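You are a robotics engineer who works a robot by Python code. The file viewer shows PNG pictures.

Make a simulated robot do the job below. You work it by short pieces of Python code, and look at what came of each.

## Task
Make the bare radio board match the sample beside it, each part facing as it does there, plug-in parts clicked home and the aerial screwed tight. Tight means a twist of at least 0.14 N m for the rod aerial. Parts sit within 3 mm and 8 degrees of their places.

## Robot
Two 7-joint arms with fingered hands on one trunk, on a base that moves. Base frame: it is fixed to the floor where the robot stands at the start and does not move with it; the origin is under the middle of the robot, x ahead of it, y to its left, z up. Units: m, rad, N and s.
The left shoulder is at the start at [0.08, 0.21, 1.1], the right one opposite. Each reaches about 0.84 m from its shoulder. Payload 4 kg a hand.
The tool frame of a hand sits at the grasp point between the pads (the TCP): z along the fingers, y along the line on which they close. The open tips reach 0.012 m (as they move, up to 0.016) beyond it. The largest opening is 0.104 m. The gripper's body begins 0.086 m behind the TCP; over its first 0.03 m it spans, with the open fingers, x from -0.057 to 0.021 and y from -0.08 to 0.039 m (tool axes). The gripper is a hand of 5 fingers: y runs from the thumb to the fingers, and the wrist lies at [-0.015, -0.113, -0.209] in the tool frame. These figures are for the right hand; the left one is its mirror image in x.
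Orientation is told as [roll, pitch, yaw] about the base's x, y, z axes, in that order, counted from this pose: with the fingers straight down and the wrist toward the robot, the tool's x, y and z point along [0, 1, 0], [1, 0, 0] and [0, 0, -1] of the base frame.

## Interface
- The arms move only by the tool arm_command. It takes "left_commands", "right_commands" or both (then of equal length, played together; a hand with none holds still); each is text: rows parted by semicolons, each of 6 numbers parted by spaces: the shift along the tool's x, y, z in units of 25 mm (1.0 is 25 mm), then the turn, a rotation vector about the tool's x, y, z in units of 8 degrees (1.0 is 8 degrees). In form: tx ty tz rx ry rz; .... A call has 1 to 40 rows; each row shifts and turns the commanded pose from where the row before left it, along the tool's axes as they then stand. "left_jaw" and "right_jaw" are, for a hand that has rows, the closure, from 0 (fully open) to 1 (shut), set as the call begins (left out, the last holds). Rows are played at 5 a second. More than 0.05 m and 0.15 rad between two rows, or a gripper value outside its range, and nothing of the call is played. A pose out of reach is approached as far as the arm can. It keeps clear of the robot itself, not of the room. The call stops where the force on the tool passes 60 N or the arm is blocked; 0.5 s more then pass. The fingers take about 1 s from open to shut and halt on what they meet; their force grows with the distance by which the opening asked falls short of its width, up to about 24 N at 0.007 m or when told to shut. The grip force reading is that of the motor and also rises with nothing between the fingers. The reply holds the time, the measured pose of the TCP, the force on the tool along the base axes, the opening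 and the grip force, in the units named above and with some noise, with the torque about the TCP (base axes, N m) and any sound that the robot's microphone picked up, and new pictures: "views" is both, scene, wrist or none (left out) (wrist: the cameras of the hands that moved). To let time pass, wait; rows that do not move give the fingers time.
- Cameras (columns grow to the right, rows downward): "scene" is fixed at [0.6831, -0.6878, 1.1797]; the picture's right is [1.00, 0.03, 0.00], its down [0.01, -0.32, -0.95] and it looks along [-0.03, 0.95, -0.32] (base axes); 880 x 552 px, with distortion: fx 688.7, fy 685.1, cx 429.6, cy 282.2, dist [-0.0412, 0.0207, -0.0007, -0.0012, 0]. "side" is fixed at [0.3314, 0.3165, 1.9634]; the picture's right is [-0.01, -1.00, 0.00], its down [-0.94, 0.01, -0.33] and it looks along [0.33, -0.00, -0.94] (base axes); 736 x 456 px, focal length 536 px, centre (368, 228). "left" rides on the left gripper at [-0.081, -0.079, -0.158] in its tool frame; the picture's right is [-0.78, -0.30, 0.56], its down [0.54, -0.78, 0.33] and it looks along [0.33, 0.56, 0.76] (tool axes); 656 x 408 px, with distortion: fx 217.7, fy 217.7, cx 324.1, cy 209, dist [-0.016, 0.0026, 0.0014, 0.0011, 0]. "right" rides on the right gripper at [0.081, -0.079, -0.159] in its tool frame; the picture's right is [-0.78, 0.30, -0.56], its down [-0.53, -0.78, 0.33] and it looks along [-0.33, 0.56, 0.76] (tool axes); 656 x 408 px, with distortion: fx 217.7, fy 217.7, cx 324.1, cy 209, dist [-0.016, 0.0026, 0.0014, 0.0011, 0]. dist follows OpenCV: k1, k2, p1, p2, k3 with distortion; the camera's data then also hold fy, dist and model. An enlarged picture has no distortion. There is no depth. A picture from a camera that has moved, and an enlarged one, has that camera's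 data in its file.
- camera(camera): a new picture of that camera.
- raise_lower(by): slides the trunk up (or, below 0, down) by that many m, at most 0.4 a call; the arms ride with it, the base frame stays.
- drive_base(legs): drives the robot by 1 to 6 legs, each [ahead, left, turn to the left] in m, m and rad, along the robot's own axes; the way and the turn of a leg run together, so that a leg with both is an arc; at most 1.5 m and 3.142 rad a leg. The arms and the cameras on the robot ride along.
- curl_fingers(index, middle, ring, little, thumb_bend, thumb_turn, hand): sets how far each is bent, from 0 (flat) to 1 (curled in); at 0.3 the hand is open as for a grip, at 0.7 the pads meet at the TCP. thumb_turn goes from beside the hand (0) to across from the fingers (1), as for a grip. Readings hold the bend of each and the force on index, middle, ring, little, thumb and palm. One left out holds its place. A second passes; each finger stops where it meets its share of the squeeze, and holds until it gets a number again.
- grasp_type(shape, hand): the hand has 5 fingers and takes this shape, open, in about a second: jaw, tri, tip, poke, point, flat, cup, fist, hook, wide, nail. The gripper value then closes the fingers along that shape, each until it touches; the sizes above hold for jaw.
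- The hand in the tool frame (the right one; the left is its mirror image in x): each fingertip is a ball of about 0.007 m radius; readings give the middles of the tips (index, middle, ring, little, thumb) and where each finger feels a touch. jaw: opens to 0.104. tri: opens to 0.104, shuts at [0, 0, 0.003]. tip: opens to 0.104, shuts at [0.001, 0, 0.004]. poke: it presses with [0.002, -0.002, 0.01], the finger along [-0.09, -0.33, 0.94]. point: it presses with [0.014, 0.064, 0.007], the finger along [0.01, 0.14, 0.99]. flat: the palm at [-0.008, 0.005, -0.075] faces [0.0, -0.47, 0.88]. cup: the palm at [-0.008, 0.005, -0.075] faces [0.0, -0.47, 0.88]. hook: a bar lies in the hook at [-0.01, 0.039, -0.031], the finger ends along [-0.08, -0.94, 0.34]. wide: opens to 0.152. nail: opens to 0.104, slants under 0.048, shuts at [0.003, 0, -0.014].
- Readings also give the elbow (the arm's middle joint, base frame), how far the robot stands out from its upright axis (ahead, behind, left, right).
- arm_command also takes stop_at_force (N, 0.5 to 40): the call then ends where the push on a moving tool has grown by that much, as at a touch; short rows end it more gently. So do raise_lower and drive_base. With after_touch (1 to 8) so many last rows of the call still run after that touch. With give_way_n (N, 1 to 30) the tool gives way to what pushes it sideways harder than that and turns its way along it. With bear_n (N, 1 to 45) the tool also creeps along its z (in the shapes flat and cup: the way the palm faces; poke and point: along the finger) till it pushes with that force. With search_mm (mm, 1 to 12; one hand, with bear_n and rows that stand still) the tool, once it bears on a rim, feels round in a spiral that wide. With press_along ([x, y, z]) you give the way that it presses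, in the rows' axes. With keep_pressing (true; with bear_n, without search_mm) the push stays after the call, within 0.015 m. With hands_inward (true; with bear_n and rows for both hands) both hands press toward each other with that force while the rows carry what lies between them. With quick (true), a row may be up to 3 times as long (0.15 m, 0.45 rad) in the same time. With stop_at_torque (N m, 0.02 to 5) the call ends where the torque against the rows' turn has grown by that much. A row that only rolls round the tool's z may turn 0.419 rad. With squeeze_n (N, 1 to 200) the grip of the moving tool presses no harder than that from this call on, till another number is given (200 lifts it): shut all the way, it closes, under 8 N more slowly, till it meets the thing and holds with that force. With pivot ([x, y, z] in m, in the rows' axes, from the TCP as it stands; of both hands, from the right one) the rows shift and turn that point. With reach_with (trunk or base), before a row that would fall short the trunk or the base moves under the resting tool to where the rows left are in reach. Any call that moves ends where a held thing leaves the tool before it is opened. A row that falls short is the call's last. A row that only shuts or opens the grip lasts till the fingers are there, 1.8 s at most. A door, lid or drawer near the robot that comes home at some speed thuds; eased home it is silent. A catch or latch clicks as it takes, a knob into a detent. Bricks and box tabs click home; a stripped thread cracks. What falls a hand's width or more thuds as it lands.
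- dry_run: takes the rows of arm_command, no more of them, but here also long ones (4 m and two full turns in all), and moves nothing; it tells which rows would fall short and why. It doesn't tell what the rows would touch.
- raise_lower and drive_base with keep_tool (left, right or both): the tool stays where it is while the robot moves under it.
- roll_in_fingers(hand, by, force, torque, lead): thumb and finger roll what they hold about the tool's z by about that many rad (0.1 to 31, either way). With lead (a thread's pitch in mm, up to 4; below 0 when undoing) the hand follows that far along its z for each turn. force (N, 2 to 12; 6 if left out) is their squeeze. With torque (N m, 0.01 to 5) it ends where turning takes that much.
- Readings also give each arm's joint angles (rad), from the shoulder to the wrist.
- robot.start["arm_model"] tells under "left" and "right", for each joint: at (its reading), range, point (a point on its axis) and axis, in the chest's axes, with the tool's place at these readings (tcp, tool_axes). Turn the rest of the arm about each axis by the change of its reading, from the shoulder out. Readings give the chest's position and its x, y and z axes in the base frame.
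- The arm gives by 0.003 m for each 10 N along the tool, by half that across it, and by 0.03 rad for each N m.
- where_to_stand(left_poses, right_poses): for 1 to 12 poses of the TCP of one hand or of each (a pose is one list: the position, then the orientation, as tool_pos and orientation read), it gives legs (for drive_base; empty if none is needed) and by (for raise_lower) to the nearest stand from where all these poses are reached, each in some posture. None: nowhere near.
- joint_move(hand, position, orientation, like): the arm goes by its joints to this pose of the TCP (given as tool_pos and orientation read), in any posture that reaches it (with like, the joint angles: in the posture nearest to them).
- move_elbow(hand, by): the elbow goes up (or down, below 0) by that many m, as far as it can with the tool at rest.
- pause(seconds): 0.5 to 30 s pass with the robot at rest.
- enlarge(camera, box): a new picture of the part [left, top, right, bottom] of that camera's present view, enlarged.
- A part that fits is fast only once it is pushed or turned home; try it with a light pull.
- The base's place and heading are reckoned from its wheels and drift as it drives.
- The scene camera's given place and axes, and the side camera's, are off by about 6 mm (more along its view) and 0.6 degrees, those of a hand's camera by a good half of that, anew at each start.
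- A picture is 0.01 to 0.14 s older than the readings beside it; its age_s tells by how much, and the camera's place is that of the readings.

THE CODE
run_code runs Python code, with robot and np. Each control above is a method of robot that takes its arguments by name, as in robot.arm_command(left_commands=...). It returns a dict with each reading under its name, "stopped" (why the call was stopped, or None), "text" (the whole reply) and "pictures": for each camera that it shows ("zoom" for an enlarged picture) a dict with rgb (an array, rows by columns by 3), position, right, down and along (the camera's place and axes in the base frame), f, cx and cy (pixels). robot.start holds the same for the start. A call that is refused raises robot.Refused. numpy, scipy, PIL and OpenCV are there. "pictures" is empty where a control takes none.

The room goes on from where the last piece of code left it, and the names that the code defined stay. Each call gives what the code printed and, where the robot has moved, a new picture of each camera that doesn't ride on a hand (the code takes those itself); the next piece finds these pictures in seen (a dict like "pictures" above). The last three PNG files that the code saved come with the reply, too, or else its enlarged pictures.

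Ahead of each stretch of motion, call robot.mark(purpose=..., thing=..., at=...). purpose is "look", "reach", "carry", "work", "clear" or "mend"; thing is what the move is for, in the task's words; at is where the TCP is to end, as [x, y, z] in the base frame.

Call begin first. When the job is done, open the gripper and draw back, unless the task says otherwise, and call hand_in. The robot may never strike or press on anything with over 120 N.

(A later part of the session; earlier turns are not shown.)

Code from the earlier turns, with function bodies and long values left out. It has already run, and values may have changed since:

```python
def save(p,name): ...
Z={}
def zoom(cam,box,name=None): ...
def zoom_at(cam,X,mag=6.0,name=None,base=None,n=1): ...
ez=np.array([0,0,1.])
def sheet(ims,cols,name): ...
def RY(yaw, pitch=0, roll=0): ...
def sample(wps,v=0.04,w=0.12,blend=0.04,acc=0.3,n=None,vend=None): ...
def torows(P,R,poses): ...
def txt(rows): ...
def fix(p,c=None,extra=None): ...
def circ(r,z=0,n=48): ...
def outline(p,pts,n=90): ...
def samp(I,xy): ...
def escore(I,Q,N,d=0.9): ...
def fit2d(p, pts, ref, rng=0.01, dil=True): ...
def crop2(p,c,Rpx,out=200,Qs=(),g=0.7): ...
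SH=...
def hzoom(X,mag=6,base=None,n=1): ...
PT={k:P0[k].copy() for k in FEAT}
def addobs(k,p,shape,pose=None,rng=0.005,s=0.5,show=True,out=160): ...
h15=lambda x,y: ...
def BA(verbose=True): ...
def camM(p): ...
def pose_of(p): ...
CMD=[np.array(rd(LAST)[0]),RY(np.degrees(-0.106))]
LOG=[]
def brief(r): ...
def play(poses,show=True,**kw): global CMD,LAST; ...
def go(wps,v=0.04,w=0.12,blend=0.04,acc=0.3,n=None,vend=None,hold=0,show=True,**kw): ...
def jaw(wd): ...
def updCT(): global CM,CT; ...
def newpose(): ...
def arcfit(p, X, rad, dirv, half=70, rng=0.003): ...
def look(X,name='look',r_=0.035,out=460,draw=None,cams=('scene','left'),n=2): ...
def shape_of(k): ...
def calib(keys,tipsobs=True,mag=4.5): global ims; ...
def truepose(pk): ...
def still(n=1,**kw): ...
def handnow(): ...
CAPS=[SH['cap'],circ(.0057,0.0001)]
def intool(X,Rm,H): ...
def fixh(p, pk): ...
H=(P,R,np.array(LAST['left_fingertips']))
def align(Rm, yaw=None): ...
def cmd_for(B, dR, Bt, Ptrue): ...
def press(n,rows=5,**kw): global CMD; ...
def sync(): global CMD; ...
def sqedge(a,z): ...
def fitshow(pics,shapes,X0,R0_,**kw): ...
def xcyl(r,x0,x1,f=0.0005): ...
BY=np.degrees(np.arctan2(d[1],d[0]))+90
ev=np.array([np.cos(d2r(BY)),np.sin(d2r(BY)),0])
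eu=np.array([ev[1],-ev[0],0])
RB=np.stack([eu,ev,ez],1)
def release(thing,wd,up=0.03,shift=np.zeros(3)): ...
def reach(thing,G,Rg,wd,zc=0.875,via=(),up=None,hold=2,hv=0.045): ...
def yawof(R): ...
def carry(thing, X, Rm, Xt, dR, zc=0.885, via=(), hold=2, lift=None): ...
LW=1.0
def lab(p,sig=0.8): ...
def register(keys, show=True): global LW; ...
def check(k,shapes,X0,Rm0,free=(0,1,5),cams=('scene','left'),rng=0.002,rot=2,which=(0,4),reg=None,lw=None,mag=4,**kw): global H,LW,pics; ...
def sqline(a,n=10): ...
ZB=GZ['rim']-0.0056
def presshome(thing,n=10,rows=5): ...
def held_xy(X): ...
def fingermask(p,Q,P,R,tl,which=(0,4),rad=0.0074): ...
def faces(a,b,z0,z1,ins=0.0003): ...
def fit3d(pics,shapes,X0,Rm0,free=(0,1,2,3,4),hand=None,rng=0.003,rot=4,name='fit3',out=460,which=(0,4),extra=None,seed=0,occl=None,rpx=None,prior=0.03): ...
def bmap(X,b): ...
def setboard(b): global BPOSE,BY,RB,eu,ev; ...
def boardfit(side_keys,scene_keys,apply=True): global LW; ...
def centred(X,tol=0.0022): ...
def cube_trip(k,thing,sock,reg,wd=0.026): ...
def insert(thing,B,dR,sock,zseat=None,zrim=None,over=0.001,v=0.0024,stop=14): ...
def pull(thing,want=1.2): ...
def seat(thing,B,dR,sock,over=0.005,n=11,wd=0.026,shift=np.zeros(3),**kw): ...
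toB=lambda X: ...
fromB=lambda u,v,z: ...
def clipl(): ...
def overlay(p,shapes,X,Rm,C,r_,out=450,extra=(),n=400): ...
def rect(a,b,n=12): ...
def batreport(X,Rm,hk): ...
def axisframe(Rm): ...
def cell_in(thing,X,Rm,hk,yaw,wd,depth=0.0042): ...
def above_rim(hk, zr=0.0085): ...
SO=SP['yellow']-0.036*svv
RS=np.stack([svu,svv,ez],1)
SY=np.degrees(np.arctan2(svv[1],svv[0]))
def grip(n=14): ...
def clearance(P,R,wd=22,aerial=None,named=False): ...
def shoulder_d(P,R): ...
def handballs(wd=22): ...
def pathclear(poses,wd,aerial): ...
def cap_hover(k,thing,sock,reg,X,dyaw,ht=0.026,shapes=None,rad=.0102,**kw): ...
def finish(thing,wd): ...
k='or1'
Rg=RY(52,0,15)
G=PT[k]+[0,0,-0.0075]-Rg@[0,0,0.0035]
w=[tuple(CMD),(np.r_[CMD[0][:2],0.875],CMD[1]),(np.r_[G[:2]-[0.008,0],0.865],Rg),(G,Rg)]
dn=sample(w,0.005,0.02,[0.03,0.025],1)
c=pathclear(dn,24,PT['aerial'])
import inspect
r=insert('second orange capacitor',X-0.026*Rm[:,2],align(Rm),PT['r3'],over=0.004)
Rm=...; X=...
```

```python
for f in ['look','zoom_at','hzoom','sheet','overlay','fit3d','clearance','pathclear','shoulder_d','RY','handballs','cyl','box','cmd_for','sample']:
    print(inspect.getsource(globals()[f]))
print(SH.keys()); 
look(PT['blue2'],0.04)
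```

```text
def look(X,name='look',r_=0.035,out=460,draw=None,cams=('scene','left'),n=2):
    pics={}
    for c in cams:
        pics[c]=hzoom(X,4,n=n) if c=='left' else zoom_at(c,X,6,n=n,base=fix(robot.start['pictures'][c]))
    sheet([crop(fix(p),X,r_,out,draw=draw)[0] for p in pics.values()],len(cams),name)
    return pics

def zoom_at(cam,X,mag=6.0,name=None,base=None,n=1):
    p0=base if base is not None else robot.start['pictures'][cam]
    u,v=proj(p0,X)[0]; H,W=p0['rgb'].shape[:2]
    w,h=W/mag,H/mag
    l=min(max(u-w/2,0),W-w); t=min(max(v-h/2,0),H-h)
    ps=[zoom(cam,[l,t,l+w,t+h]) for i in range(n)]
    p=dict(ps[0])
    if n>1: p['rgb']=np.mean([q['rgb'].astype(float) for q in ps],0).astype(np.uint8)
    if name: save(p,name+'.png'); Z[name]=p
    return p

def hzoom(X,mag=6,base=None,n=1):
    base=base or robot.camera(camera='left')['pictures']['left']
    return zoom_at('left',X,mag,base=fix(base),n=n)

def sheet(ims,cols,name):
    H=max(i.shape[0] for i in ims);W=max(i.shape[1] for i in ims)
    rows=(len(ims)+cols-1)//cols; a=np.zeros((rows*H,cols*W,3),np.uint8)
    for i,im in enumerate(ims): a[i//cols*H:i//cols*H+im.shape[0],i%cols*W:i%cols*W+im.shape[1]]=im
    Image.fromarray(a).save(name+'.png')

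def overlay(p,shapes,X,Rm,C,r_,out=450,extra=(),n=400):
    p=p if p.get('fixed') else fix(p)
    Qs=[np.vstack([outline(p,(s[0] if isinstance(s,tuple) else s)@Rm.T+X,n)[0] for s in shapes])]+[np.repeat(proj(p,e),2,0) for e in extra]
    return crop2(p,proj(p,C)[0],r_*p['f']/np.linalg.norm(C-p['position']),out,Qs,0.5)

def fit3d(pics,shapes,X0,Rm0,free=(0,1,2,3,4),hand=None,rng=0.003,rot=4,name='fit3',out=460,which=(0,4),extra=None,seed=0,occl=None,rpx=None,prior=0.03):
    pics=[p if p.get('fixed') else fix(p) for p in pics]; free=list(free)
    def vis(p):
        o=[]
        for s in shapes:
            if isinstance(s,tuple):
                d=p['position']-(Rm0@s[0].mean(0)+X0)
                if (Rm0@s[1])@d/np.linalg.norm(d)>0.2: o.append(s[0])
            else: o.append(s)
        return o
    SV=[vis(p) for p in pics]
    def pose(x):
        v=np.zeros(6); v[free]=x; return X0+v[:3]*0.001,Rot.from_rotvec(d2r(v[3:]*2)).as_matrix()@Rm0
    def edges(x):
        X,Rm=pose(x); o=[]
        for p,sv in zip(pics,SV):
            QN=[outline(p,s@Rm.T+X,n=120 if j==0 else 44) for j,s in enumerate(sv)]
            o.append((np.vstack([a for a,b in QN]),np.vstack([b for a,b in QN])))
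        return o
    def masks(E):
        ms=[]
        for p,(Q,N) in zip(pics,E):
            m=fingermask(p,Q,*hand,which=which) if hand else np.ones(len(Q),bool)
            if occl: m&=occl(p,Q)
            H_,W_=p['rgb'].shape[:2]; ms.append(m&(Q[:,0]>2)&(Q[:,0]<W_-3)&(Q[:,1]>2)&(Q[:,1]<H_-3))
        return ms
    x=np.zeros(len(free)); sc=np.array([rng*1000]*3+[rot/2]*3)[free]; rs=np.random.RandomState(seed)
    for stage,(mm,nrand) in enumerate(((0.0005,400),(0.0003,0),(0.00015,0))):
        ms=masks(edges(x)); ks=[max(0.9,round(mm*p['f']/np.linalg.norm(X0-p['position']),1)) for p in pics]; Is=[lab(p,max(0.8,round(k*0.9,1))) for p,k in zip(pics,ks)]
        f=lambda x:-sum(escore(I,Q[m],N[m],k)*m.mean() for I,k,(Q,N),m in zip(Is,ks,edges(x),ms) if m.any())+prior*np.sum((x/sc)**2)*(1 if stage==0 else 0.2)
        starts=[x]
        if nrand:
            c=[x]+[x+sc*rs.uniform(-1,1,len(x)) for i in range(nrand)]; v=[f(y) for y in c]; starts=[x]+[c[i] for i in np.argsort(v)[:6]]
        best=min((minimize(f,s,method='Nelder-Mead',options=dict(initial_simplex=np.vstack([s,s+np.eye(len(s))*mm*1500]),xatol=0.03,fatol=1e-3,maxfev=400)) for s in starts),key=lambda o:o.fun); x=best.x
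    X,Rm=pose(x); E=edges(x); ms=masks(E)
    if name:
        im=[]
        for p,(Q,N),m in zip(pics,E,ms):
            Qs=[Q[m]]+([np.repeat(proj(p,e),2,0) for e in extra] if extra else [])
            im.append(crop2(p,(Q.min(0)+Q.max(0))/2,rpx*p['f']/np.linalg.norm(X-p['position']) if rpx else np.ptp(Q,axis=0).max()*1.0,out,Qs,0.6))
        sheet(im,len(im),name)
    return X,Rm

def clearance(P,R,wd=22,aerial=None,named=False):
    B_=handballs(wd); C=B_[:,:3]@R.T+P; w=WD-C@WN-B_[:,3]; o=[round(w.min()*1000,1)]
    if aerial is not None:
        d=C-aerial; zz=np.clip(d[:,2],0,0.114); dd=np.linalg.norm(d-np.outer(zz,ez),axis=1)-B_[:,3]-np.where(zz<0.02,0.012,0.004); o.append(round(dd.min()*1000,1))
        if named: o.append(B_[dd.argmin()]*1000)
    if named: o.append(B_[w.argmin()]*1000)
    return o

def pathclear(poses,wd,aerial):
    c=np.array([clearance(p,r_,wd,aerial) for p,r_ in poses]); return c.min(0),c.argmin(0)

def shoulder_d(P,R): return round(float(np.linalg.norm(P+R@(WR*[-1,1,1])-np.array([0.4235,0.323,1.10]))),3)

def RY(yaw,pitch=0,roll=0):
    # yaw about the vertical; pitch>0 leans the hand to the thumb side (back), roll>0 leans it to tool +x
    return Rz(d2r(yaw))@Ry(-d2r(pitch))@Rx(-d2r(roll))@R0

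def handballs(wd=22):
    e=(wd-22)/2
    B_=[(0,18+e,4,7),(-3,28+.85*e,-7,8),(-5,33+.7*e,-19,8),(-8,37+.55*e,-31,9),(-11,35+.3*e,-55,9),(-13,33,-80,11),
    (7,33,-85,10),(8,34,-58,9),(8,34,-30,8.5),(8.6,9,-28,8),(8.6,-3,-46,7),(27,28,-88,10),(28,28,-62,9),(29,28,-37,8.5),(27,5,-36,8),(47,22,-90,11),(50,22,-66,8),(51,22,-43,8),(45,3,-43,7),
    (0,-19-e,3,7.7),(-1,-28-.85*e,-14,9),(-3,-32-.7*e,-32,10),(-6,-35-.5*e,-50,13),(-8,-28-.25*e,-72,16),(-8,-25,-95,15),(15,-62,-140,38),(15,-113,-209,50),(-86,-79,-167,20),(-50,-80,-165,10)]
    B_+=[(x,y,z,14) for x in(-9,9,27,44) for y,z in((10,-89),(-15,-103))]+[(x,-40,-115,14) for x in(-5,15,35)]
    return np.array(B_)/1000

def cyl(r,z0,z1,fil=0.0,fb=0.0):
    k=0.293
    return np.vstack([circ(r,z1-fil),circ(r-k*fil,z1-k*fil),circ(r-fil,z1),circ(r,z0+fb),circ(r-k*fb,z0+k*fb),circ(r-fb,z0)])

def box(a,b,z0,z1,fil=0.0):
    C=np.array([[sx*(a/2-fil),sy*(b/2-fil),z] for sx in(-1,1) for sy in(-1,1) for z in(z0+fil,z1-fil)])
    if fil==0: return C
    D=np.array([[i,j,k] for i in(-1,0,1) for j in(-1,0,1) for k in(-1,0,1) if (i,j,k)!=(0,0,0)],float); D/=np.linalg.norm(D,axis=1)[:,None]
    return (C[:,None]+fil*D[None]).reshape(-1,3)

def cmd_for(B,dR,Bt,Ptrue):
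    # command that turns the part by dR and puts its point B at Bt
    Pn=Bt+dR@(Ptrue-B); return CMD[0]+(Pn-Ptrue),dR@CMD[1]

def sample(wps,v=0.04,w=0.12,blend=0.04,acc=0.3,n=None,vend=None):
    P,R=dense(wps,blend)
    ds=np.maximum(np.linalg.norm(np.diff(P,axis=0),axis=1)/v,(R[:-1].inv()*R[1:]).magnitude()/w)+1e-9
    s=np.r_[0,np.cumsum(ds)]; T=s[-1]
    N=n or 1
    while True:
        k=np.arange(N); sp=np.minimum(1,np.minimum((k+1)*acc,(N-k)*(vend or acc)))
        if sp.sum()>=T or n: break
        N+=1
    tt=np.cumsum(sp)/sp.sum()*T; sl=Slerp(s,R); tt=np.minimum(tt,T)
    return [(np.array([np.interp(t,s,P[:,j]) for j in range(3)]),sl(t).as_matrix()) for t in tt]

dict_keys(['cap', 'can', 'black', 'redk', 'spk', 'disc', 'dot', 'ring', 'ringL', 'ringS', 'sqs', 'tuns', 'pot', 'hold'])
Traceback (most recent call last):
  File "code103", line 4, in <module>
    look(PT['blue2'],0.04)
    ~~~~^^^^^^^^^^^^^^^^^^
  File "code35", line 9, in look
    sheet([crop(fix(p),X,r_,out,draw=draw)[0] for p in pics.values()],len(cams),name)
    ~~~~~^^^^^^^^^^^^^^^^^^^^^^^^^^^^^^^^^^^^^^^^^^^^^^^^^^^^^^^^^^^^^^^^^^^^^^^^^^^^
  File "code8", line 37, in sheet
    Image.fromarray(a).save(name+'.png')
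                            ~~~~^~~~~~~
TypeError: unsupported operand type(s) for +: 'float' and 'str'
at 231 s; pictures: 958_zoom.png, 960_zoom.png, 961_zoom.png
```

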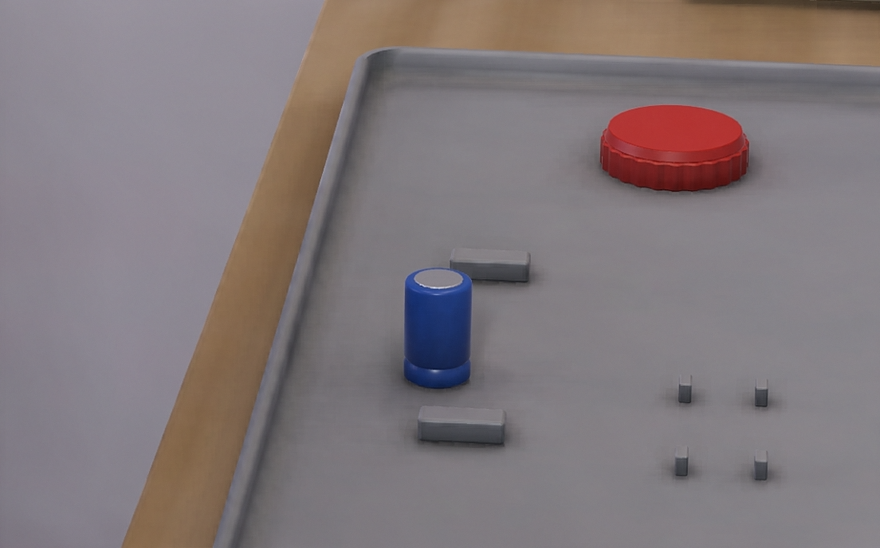

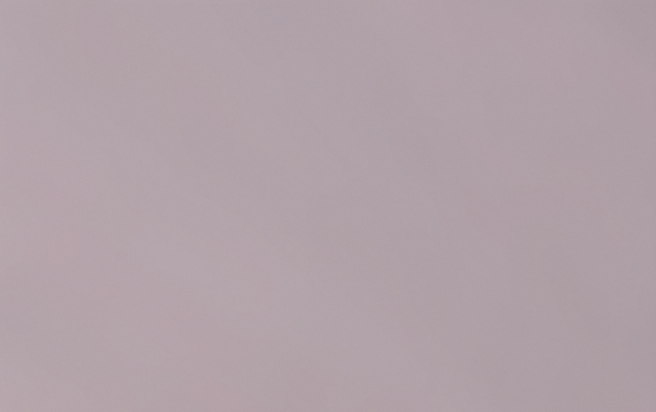

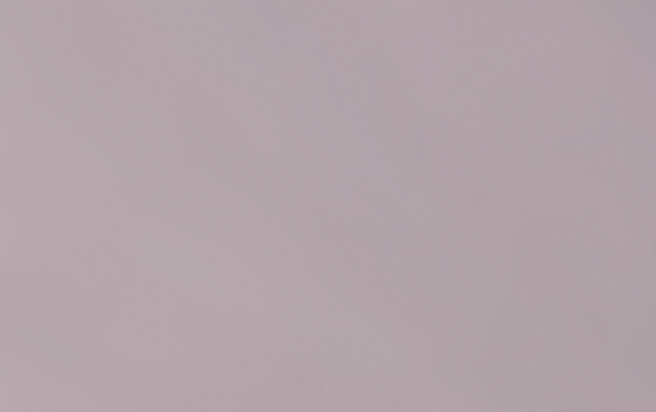

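```python
def tfit(k,shapes,free=(0,1),rng=0.004,Rm=np.eye(3),**kw):
    global LW
    pl=[zoom_at(c,PT[k],6,n=2,base=fix(robot.start['pictures'][c])) for c in ('scene','side')]
    LW=1.0 if k in('white','black','spk','aerial','ferr') else 0.3
    X,Rm=fit3d(pl,shapes,PT[k],Rm,free=free,rng=rng,**kw); LW=1.0
    print(k,X,'d',np.round((X-PT[k])*1000,1)); return X,Rm
X,_=tfit('blue2',CAPS,rpx=0.04)
G=np.r_[X[:2],0.8060]
for yaw in (10,20,30,45):
    Rg=RY(yaw); print(yaw,shoulder_d(G,Rg),robot.dry_run(left_commands=txt(torows(*CMD,[(G+[0,0,0.06],Rg),(G,Rg)])))['text'][:200])
print(LOG[-1].keys())
```

```text
blue2 [0.6927 0.2024 0.8105] d [0.  0.1 0. ]
10 0.217 every row is in reach
left fingertips at the last pose, as now bent (base frame): [[0.711, 0.207, 0.802], [0.689, 0.212, 0.855], [0.683, 0.227, 0.863], [0.68, 0.239, 0.869], [0.674, 0.199, 0.803]]
20 0.23 every row is in reach
left fingertips at the last pose, as now bent (base frame): [[0.71, 0.21, 0.802], [0.688, 0.211, 0.855], [0.679, 0.225, 0.863], [0.674, 0.236, 0.869], [0.675, 0.196, 0.803]]
30 0.247 every row is in reach
left fingertips at the last pose, as now bent (base frame): [[0.709, 0.212, 0.802], [0.686, 0.21, 0.855], [0.676, 0.222, 0.863], [0.669, 0.232, 0.869], [0.677, 0.193, 0.803]]
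45 0.274 every row is in reach
left fingertips at the last pose, as now bent (base frame): [[0.706, 0.216, 0.802], [0.685, 0.208, 0.855], [0.671, 0.217, 0.863], [0.662, 0.225, 0.869], [0.68, 0.189, 0.803]]
dict_keys(['stopped', 'text', 'clock', 'left_tool_pos', 'left_orientation', 'left_wrist_force', 'left_mean force', 'left_moment', 'left_width', 'left_grip_force', 'left_shape', 'left_bend', 'left_finger forces', 'left_fingertips', 'left_joint angles', 'left_elbow', 'right_tool_pos', 'right_orientation', 'right_wrist_force', 'right_mean force', 'right_moment', 'right_width', 'right_grip_force', 'right_shape', 'right_bend', 'right_finger forces', 'right_fingertips', 'right_joint angles', 'right_elbow', "left joints allow a turn about the tool's z of", 'trunk travel left (down, up)', 'robot x, y, heading', 'stands out', 'chest position', 'chest axes', 'pictures'])
at 231 s; pictures: scene, side, fit3.png
```

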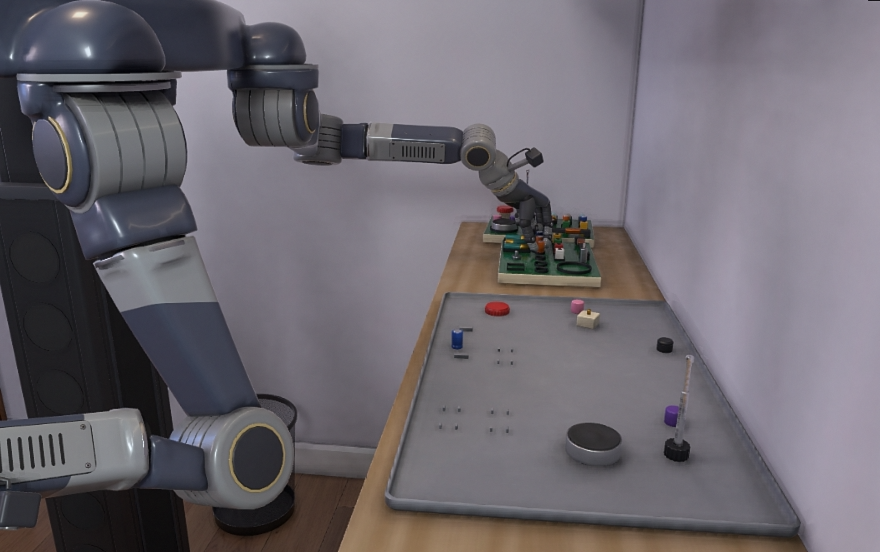

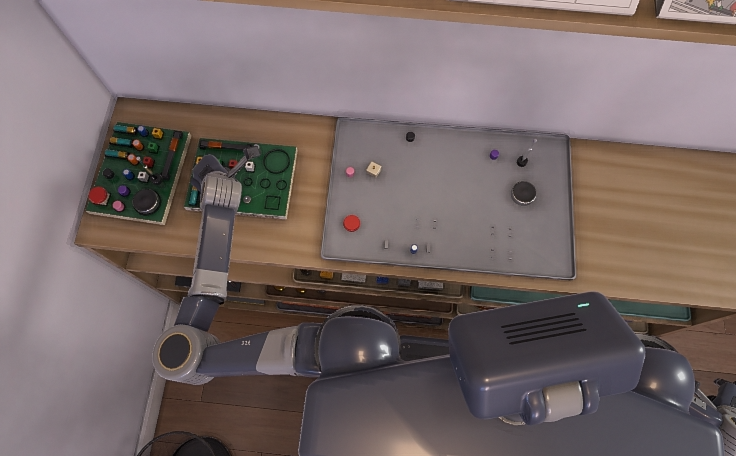

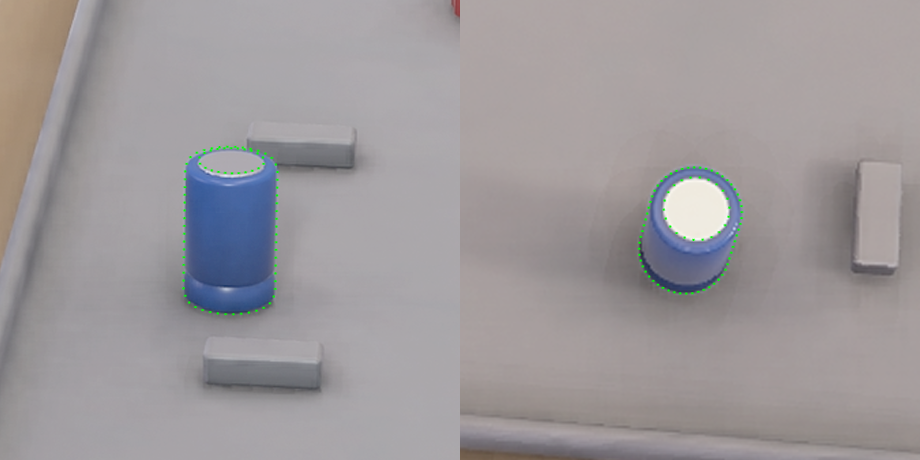

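```python
k='blue2'; PT[k]=X.copy()
Rg=RY(45); G=np.r_[PT[k][:2],0.8060]+Rg@[0,0.001,0]
r=reach('second blue capacitor',G,Rg,None)
X,_=check(k,CAPS,PT[k],np.eye(3),free=(0,1),rpx=0.035)
```

```text
t 235.7 stop None P [0.6949 0.2034 0.8062] rpy [ 0.23 -0.06 44.98] dP [1.5 0.3 0.2] F [-0.5, 0.4, -0.2] M [0.02, 0.02, -0.01] w 0.0221 g 0.0 ff [0.1, 0.0, 0.0, 0.0, 0.0, 0.0] idx [0.0002 0.0182 0.0045] th [-0.0008 -0.0209  0.0029] elb [0.7187, 0.3782, 1.1448] q [0.232, 1.684, -2.018, 2.063, 1.21, -1.724, 2.763] {'left_mean force': [-0.11, -0.22, 0.09], "left joints allow a turn about the tool's z of": [0.873, -0.349]}
blue2 at [0.6926 0.2002 0.8105] d [-0.1 -2.2  0. ] in tool [-0.2 -2.7 -5.6] yaw 0.0 tilt [0. 0.] hand-cmd [ 0.9 -0.8 -1.1]
at 236 s; pictures: scene, side, fit3.png
```

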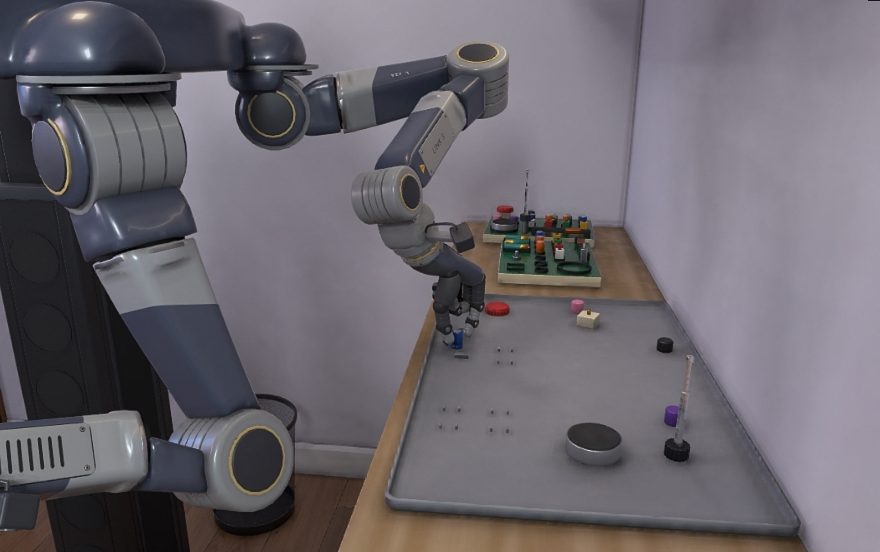

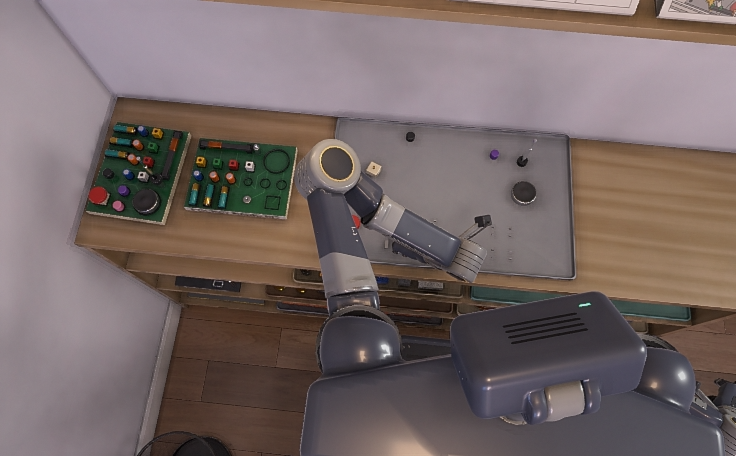

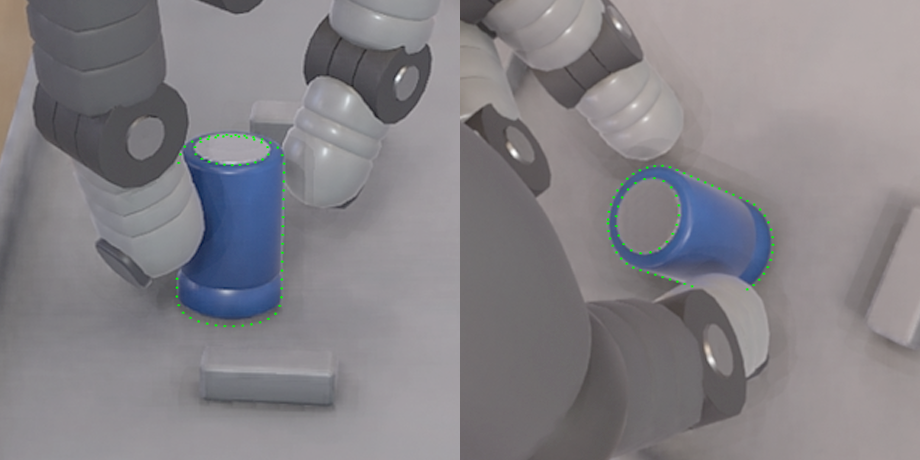

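```python
r=grip(10)
X=held_xy(PT[k]); print(X,(X-PT[k])*1000)
X,Rm=cap_hover(k,'second blue capacitor','r4',['r5','r6'],X,dyaw=0)
```

```text
t 237.4 stop None P [0.6947 0.2038 0.8058] rpy [ 0.23 -0.06 44.98] dP [ 1.3  0.7 -0.2] F [0.4, -0.7, 0.2] M [0.0, 0.0, 0.0] w 0.0094 g 10.3 ff [9.6, 0.0, 0.0, 0.0, 9.6, 0.0] idx [-0.0009  0.0108  0.0036] th [-0.0003 -0.0141  0.0025] elb [0.7187, 0.3782, 1.1448] q [0.232, 1.684, -2.019, 2.065, 1.208, -1.724, 2.763] {'left_mean force': [0.1, 0.22, -0.01], 'left_touch': [[0.0002, 0.0065, 0.0039], None, None, None, [0.0004, -0.0085, 0.0033]], "left joints allow a turn about the tool's z of": [0.873, -0.349]}
[0.6926 0.2015 0.8105] [-0.0354 -0.8839  0.    ]
t 242.0 stop None P [0.8598 0.593  0.8347] rpy [ 0.23  0.06 44.98] dP [1.4 1.  1.3] F [-0.5, 0.0, 0.3] M [0.03, -0.01, -0.01] w 0.0094 g 10.4 ff [9.5, 0.0, 0.0, 0.0, 9.4, 0.0] idx [-0.0009  0.0108  0.0036] th [-0.0003 -0.0141  0.0025] elb [0.492, 0.6178, 1.114] q [1.395, 1.595, -1.796, 1.559, 0.965, -1.084, 1.279] {'left_mean force': [0.22, -0.29, 0.09], 'left_touch': [[-0.0006, 0.0067, 0.0043], None, None, None, [0.0, -0.0089, 0.0029]], "left joints allow a turn about the tool's z of": [2.443, -2.094]}
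board [-0.46 -0.13] mm 0.22 deg [('si', 'r6', 0.93, 0.1), ('si', 'tun', 0.92, 0.1), ('sc', 'r4', 0.9, 0.1), ('sc', 'r5', 0.97, 0.0), ('sc', 'r6', 0.96, 0.1), ('sc', 'spkS', 0.99, 0.1), ('sc', 'tun', 0.97, 0.1), ('sc', 'pot', 0.92, 0.2)]
reg [-0.   0.1 -0.3 -0.6  0.1  0.1] {'r5': 0.1, 'r6': 0.2}
blue2 at [0.8593 0.5927 0.8395] d [1.6 2.3 1.6] in tool [-0.2 -1.  -4.6] yaw 0.0 tilt [ 0.6 -0. ] hand-cmd [1.4 1.6 1.5]
bottom-socket [1.341  2.3256 6.077 ]
at 242 s; pictures: scene, side, reg.png, fit3.png
```

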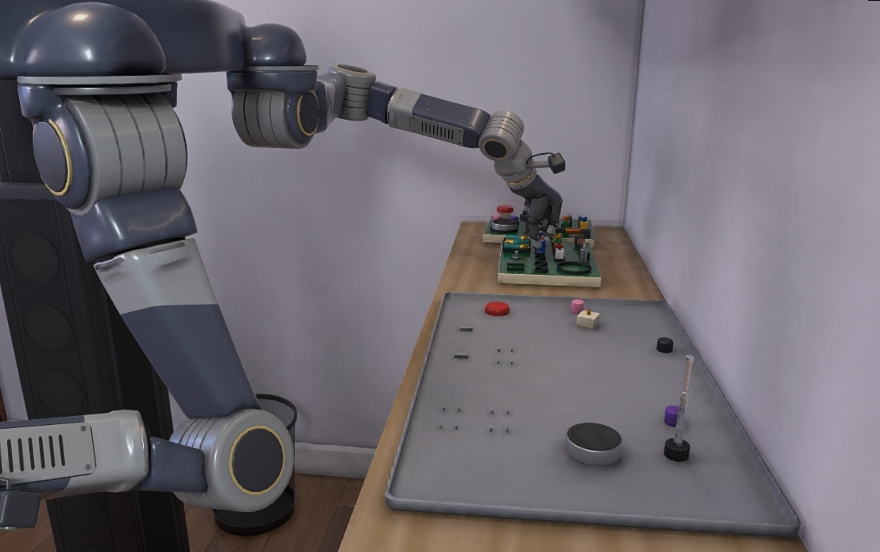

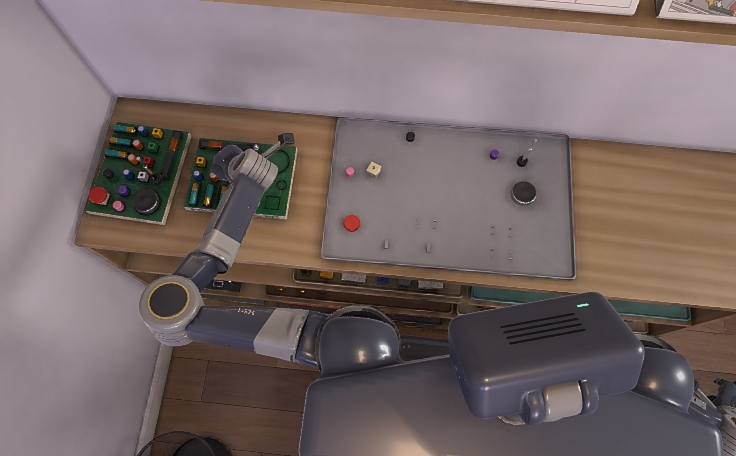

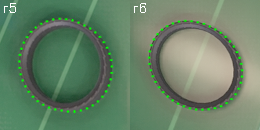

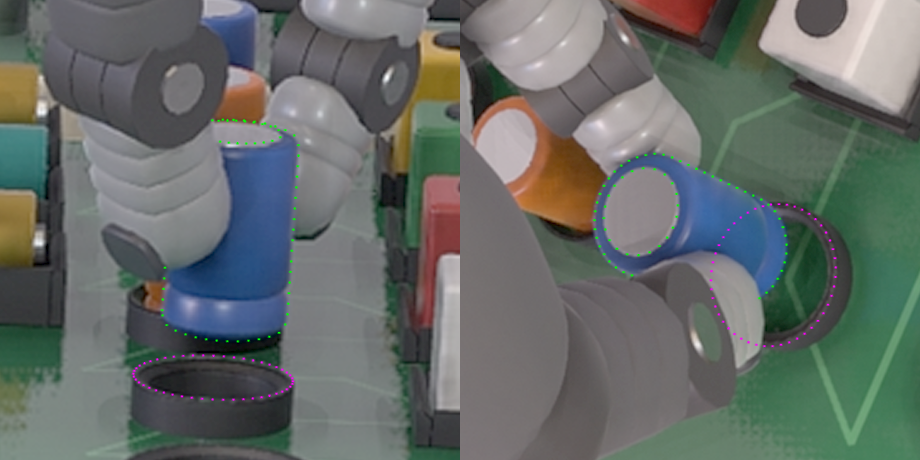

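```python
r=insert('second blue capacitor',X-0.026*Rm[:,2],align(Rm),PT['r4'],over=0.004)
print(r.get('heard'))
if 'snap' in str(r.get('heard')):
    finish('second blue capacitor',0.023)
    X,Rm=check(k,CAPS,np.r_[PT['r4'][:2],ZB+0.026],np.eye(3),free=(0,1,2),rng=0.002,reg=['r5','r6'],rpx=0.03)
```

```text
t 243.9 stop None P [0.8577 0.5898 0.8215] rpy [-0.17 -0.57 44.98] dP [0.8 0.2 3.8] F [-0.6, -0.2, 6.4] M [-0.04, 0.01, -0.01] w 0.0093 g 10.1 ff [10.3, 0.0, 0.0, 0.0, 10.7, 0.1] idx [-0.0009  0.0108  0.0036] th [-0.0003 -0.0141  0.0025] elb [0.4899, 0.6201, 1.1062] q [1.395, 1.578, -1.824, 1.566, 0.925, -1.059, 1.316] {'left_mean force': [-0.45, 0.58, 6.41], 'left_touch': [[0.0, 0.0072, 0.0031], None, None, None, [0.0, -0.0093, 0.0035]], "left joints allow a turn about the tool's z of": [2.443, -2.269], 'heard': 'snap'}
snap
t 244.8 stop None P [0.8586 0.5907 0.8237] rpy [-0.11 -0.4  45.09] dP [1.8 1.  0.3] F [0.4, 2.2, -1.6] M [0.0, -0.03, 0.01] w 0.0094 g 9.9 ff [10.2, 0.1, 0.1, 0.1, 8.9, 0.1] idx [-0.001   0.0113  0.0038] th [-0.0003 -0.0141  0.0025] elb [0.4933, 0.6199, 1.1076] q [1.396, 1.581, -1.82, 1.569, 0.932, -1.066, 1.312] {'left_mean force': [0.36, 1.22, -0.49], 'left_touch': [[-0.0003, 0.0072, 0.0037], None, None, None, [-0.001, -0.0074, 0.0035]], "left joints allow a turn about the tool's z of": [2.443, -2.269]}
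t 245.2 stop None P [0.8586 0.5906 0.8233] rpy [-0.17 -0.57 44.86] dP [1.8 0.9 2.9] F [0.3, 2.1, 2.6] M [-0.02, -0.04, 0.03] w 0.0095 g 10.9 ff [10.5, 0.0, 0.0, 0.0, 9.1, 0.1] idx [-0.001   0.0113  0.0038] th [-0.0003 -0.0141  0.0025] elb [0.4928, 0.6185, 1.1069] q [1.396, 1.58, -1.82, 1.569, 0.927, -1.065, 1.316] {'left_touch': [[0.0003, 0.007, 0.0046], None, None, None, [0.0008, -0.0079, 0.003]], "left joints allow a turn about the tool's z of": [2.443, -2.269]}
t 246.5 stop None P [0.8585 0.5902 0.8218] rpy [-0.11 -0.34 44.98] dP [1.7 0.5 1.4] F [0.5, -0.7, -0.4] M [-0.01, -0.01, -0.01] w 0.024 g 0.0 ff [0.0, 0.1, 0.1, 0.1, 0.0, 0.1] idx [0.0001 0.0198 0.0044] th [ 0.0009 -0.0194  0.0024] elb [0.4893, 0.6169, 1.1062] q [1.395, 1.576, -1.822, 1.569, 0.927, -1.065, 1.316] {'left_mean force': [0.19, 0.75, 1.11], "left joints allow a turn about the tool's z of": [2.443, -2.269]}
reg [-0.   0.  -0.  -0.   0.4  0.3] {'r5': 0.6, 'r6': 0.3}
blue2 at [0.8577 0.5903 0.8273] d [ 0.  -0.1 -0.4] in tool [ 0.4 -0.3 -7. ] yaw 0.0 tilt [0. 0.] hand-cmd [1.4 0.5 0. ]
at 247 s; pictures: scene, side, reg.png, fit3.png
```

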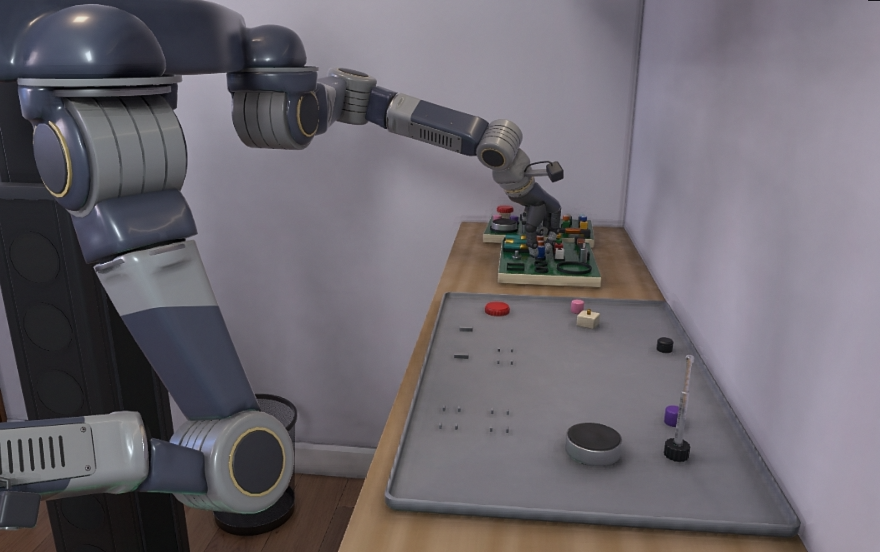

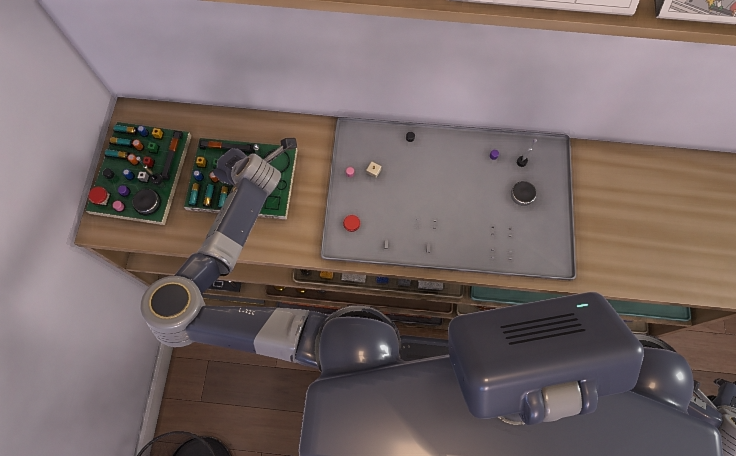

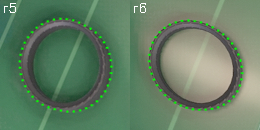

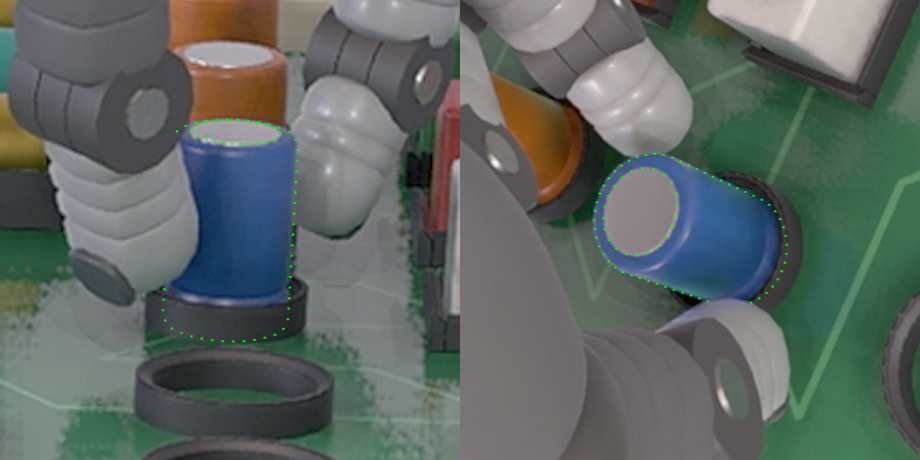

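```python
X,_=tfit('black',[SH['black']],rpx=0.03,name='f_black')
print(SH['black'].min(0),SH['black'].max(0),SH['can'].min(0),SH['can'].max(0),SH['redk'].min(0),SH['redk'].max(0),SH['spk'].min(0),SH['spk'].max(0))
print(SH['pot'].min(0),SH['pot'].max(0))
print(SO,RS,SY, BY, eu, ev)
Cs=SO+0.10*RS[:,0] if False else None
p=robot.camera(camera='side')['pictures']['side']
z=zoom('side',[80,110,200,230]); save(z,'smp.png')
z2=zoom('scene',[470,160,610,290]); save(z2,'smp2.png')
```

```text
black [0.9843 0.2014 0.8008] d [ 0. -0.  0.]
[-0.011 -0.011 -0.016] [0.011 0.011 0.   ] [-0.01  -0.01  -0.018] [0.01 0.01 0.  ] [-0.0192 -0.0192 -0.012 ] [0.0192 0.0192 0.    ] [-0.028  -0.028  -0.0175] [0.028 0.028 0.   ]
[-0.0087 -0.0087 -0.006 ] [0.0087 0.0087 0.    ]
[0.9879 0.8518 0.8018] [[-0.9874 -0.1584  0.    ]
 [ 0.1584 -0.9874  0.    ]
 [ 0.      0.      1.    ]] -99.11656536302127 -5.7405758787078724 [-0.1   -0.995  0.   ] [ 0.995 -0.1    0.   ]
at 247 s; pictures: f_black.png, smp.png, smp2.png
```

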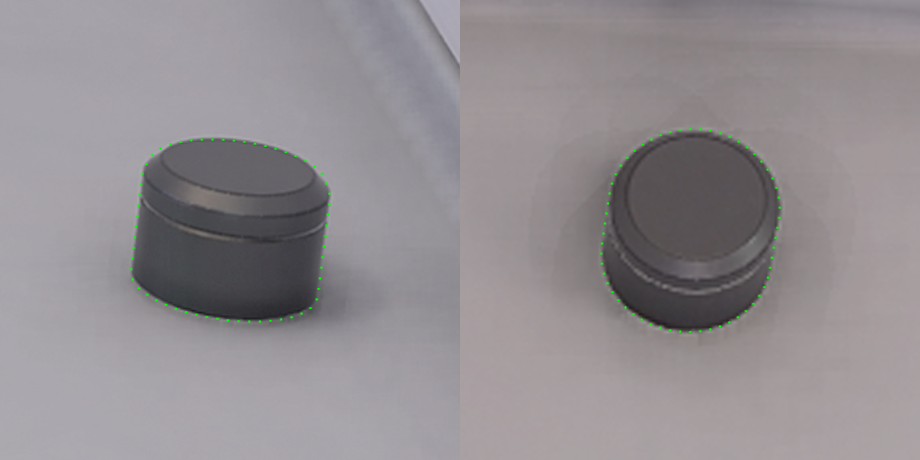

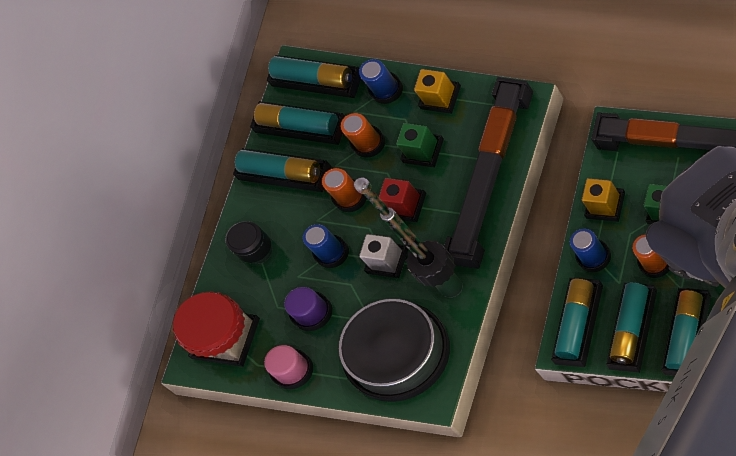

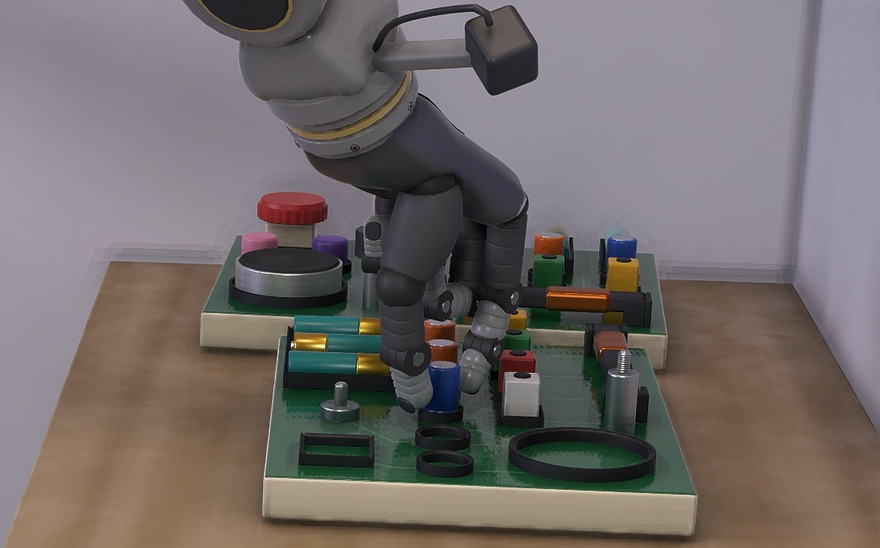

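```python
print(RB, [ (kk,Z[kk]['position'].round(2) if hasattr(Z[kk]['position'],'round') else Z[kk]['position']) for kk in Z])
def tosample(X): return SO+RS@(np.array([eu,ev,ez])@(X-np.r_[PT['r1'][:2],ZB]))
for kk in ('r1','r4','pot','r5','r6','tun','spkS'): print(kk,tosample(PT[kk]))
im=[]
for kk in ('sample','s1','s2','s3'): im.append(Z[kk]['rgb'])
sheet(im,2,'old')
```

```text
[[-0.1    0.995  0.   ]
 [-0.995 -0.1    0.   ]
 [ 0.     0.     1.   ]] [('sample', array([0.33, 0.32, 1.96])), ('bare', array([0.33, 0.32, 1.96])), ('boards_scene', array([ 0.68, -0.69,  1.18])), ('s1', array([0.33, 0.32, 1.96])), ('s2', array([0.33, 0.32, 1.96])), ('s3', array([ 0.68, -0.69,  1.18])), ('t1', array([0.33, 0.32, 1.96])), ('t2', array([0.33, 0.32, 1.96])), ('t3', array([0.33, 0.32, 1.96])), ('t4', array([0.33, 0.32, 1.96])), ('t5', array([ 0.68, -0.69,  1.18])), ('t6', array([ 0.68, -0.69,  1.18])), ('bare6', array([0.33, 0.32, 1.96])), ('bare6s', array([ 0.68, -0.69,  1.18])), ('aer', array([ 0.68, -0.69,  1.18])), ('aer_s', array([ 0.68, -0.69,  1.18])), ('w1', array([0.33, 0.32, 1.96])), ('w2', array([0.34, 0.27, 1.19])), ('w3', array([0.4 , 0.04, 1.17])), ('f1', array([ 0.68, -0.69,  1.18]))]
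r1 [0.9879 0.8518 0.8073]
r4 [0.8725 0.8703 0.8074]
pot [0.8736 0.9167 0.8081]
r5 [0.8321 0.8768 0.8074]
r6 [0.7936 0.883  0.8073]
tun [0.8147 0.9272 0.8073]
spkS [0.8049 0.8203 0.8075]
at 247 s; pictures: old.png
```

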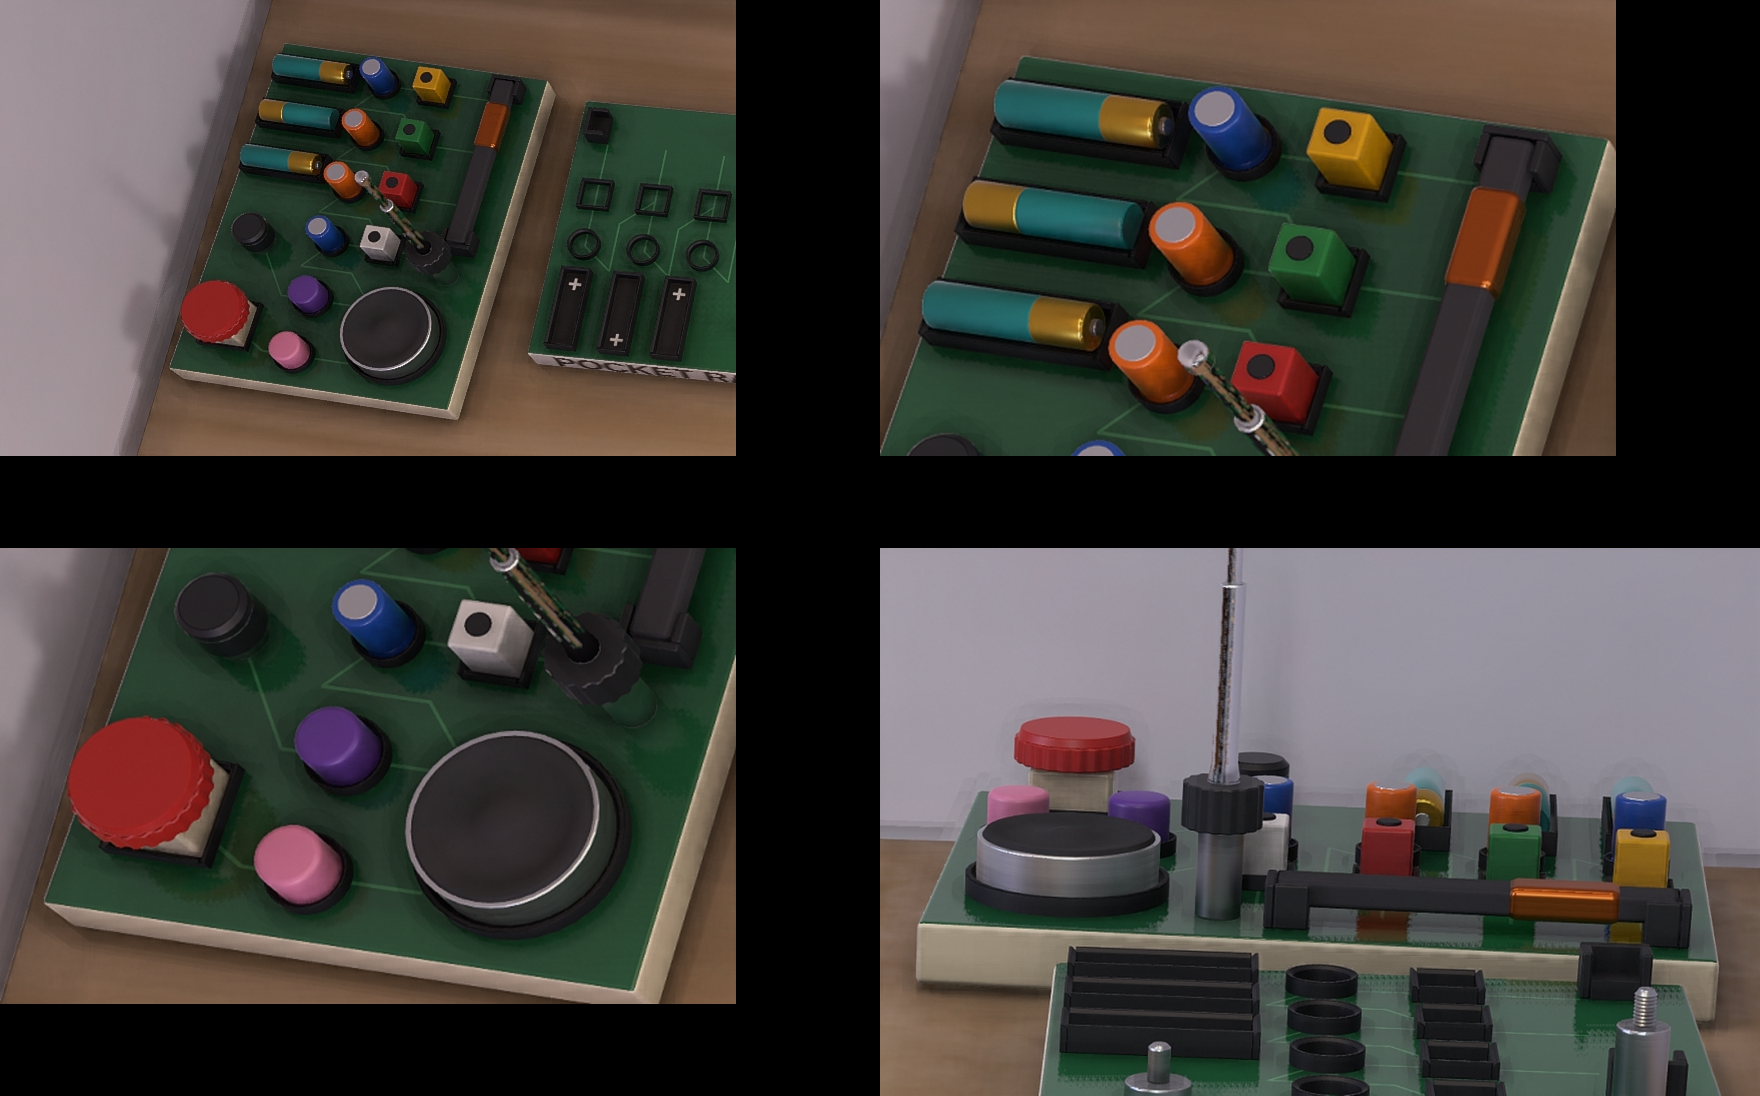

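```python
res={}
ims=[]
for kk,sh,sock,h in (('black','black','pot',0.026),('purple','can','r5',0.018),('pink','can','r6',0.018),('spk','spk','spkS',0.0175),('redk','redk','tun',0.032)):
    X0=tosample(PT[sock]); X0[2]=ZB+h
    LW=1.0 if kk in('black','spk') else 0.3
    X,_=fit3d([Z['s2'],Z['s3']] if kk!='black' else [Z['s2']],[SH[sh]],X0,np.eye(3),free=(2,),rng=0.005,name='q'); LW=1.0
    res[kk]=X[2]-ZB; print(kk,round((X[2]-ZB)*1000,1))
    ims.append(np.hstack([overlay(Z[q],[SH[sh]],X,np.eye(3),X-[0,0,0.008],0.035,300)  if not isinstance(overlay(Z[q],[SH[sh]],X,np.eye(3),X,0.035,300),tuple) else overlay(Z[q],[SH[sh]],X,np.eye(3),X-[0,0,0.008],0.035,300)[0] for q in ('s2','s3')]))
sheet(ims,2,'q')
```

```text
black 22.8
purple 18.5
pink 18.6
spk 20.2
redk 30.2
at 247 s; pictures: q.png
```

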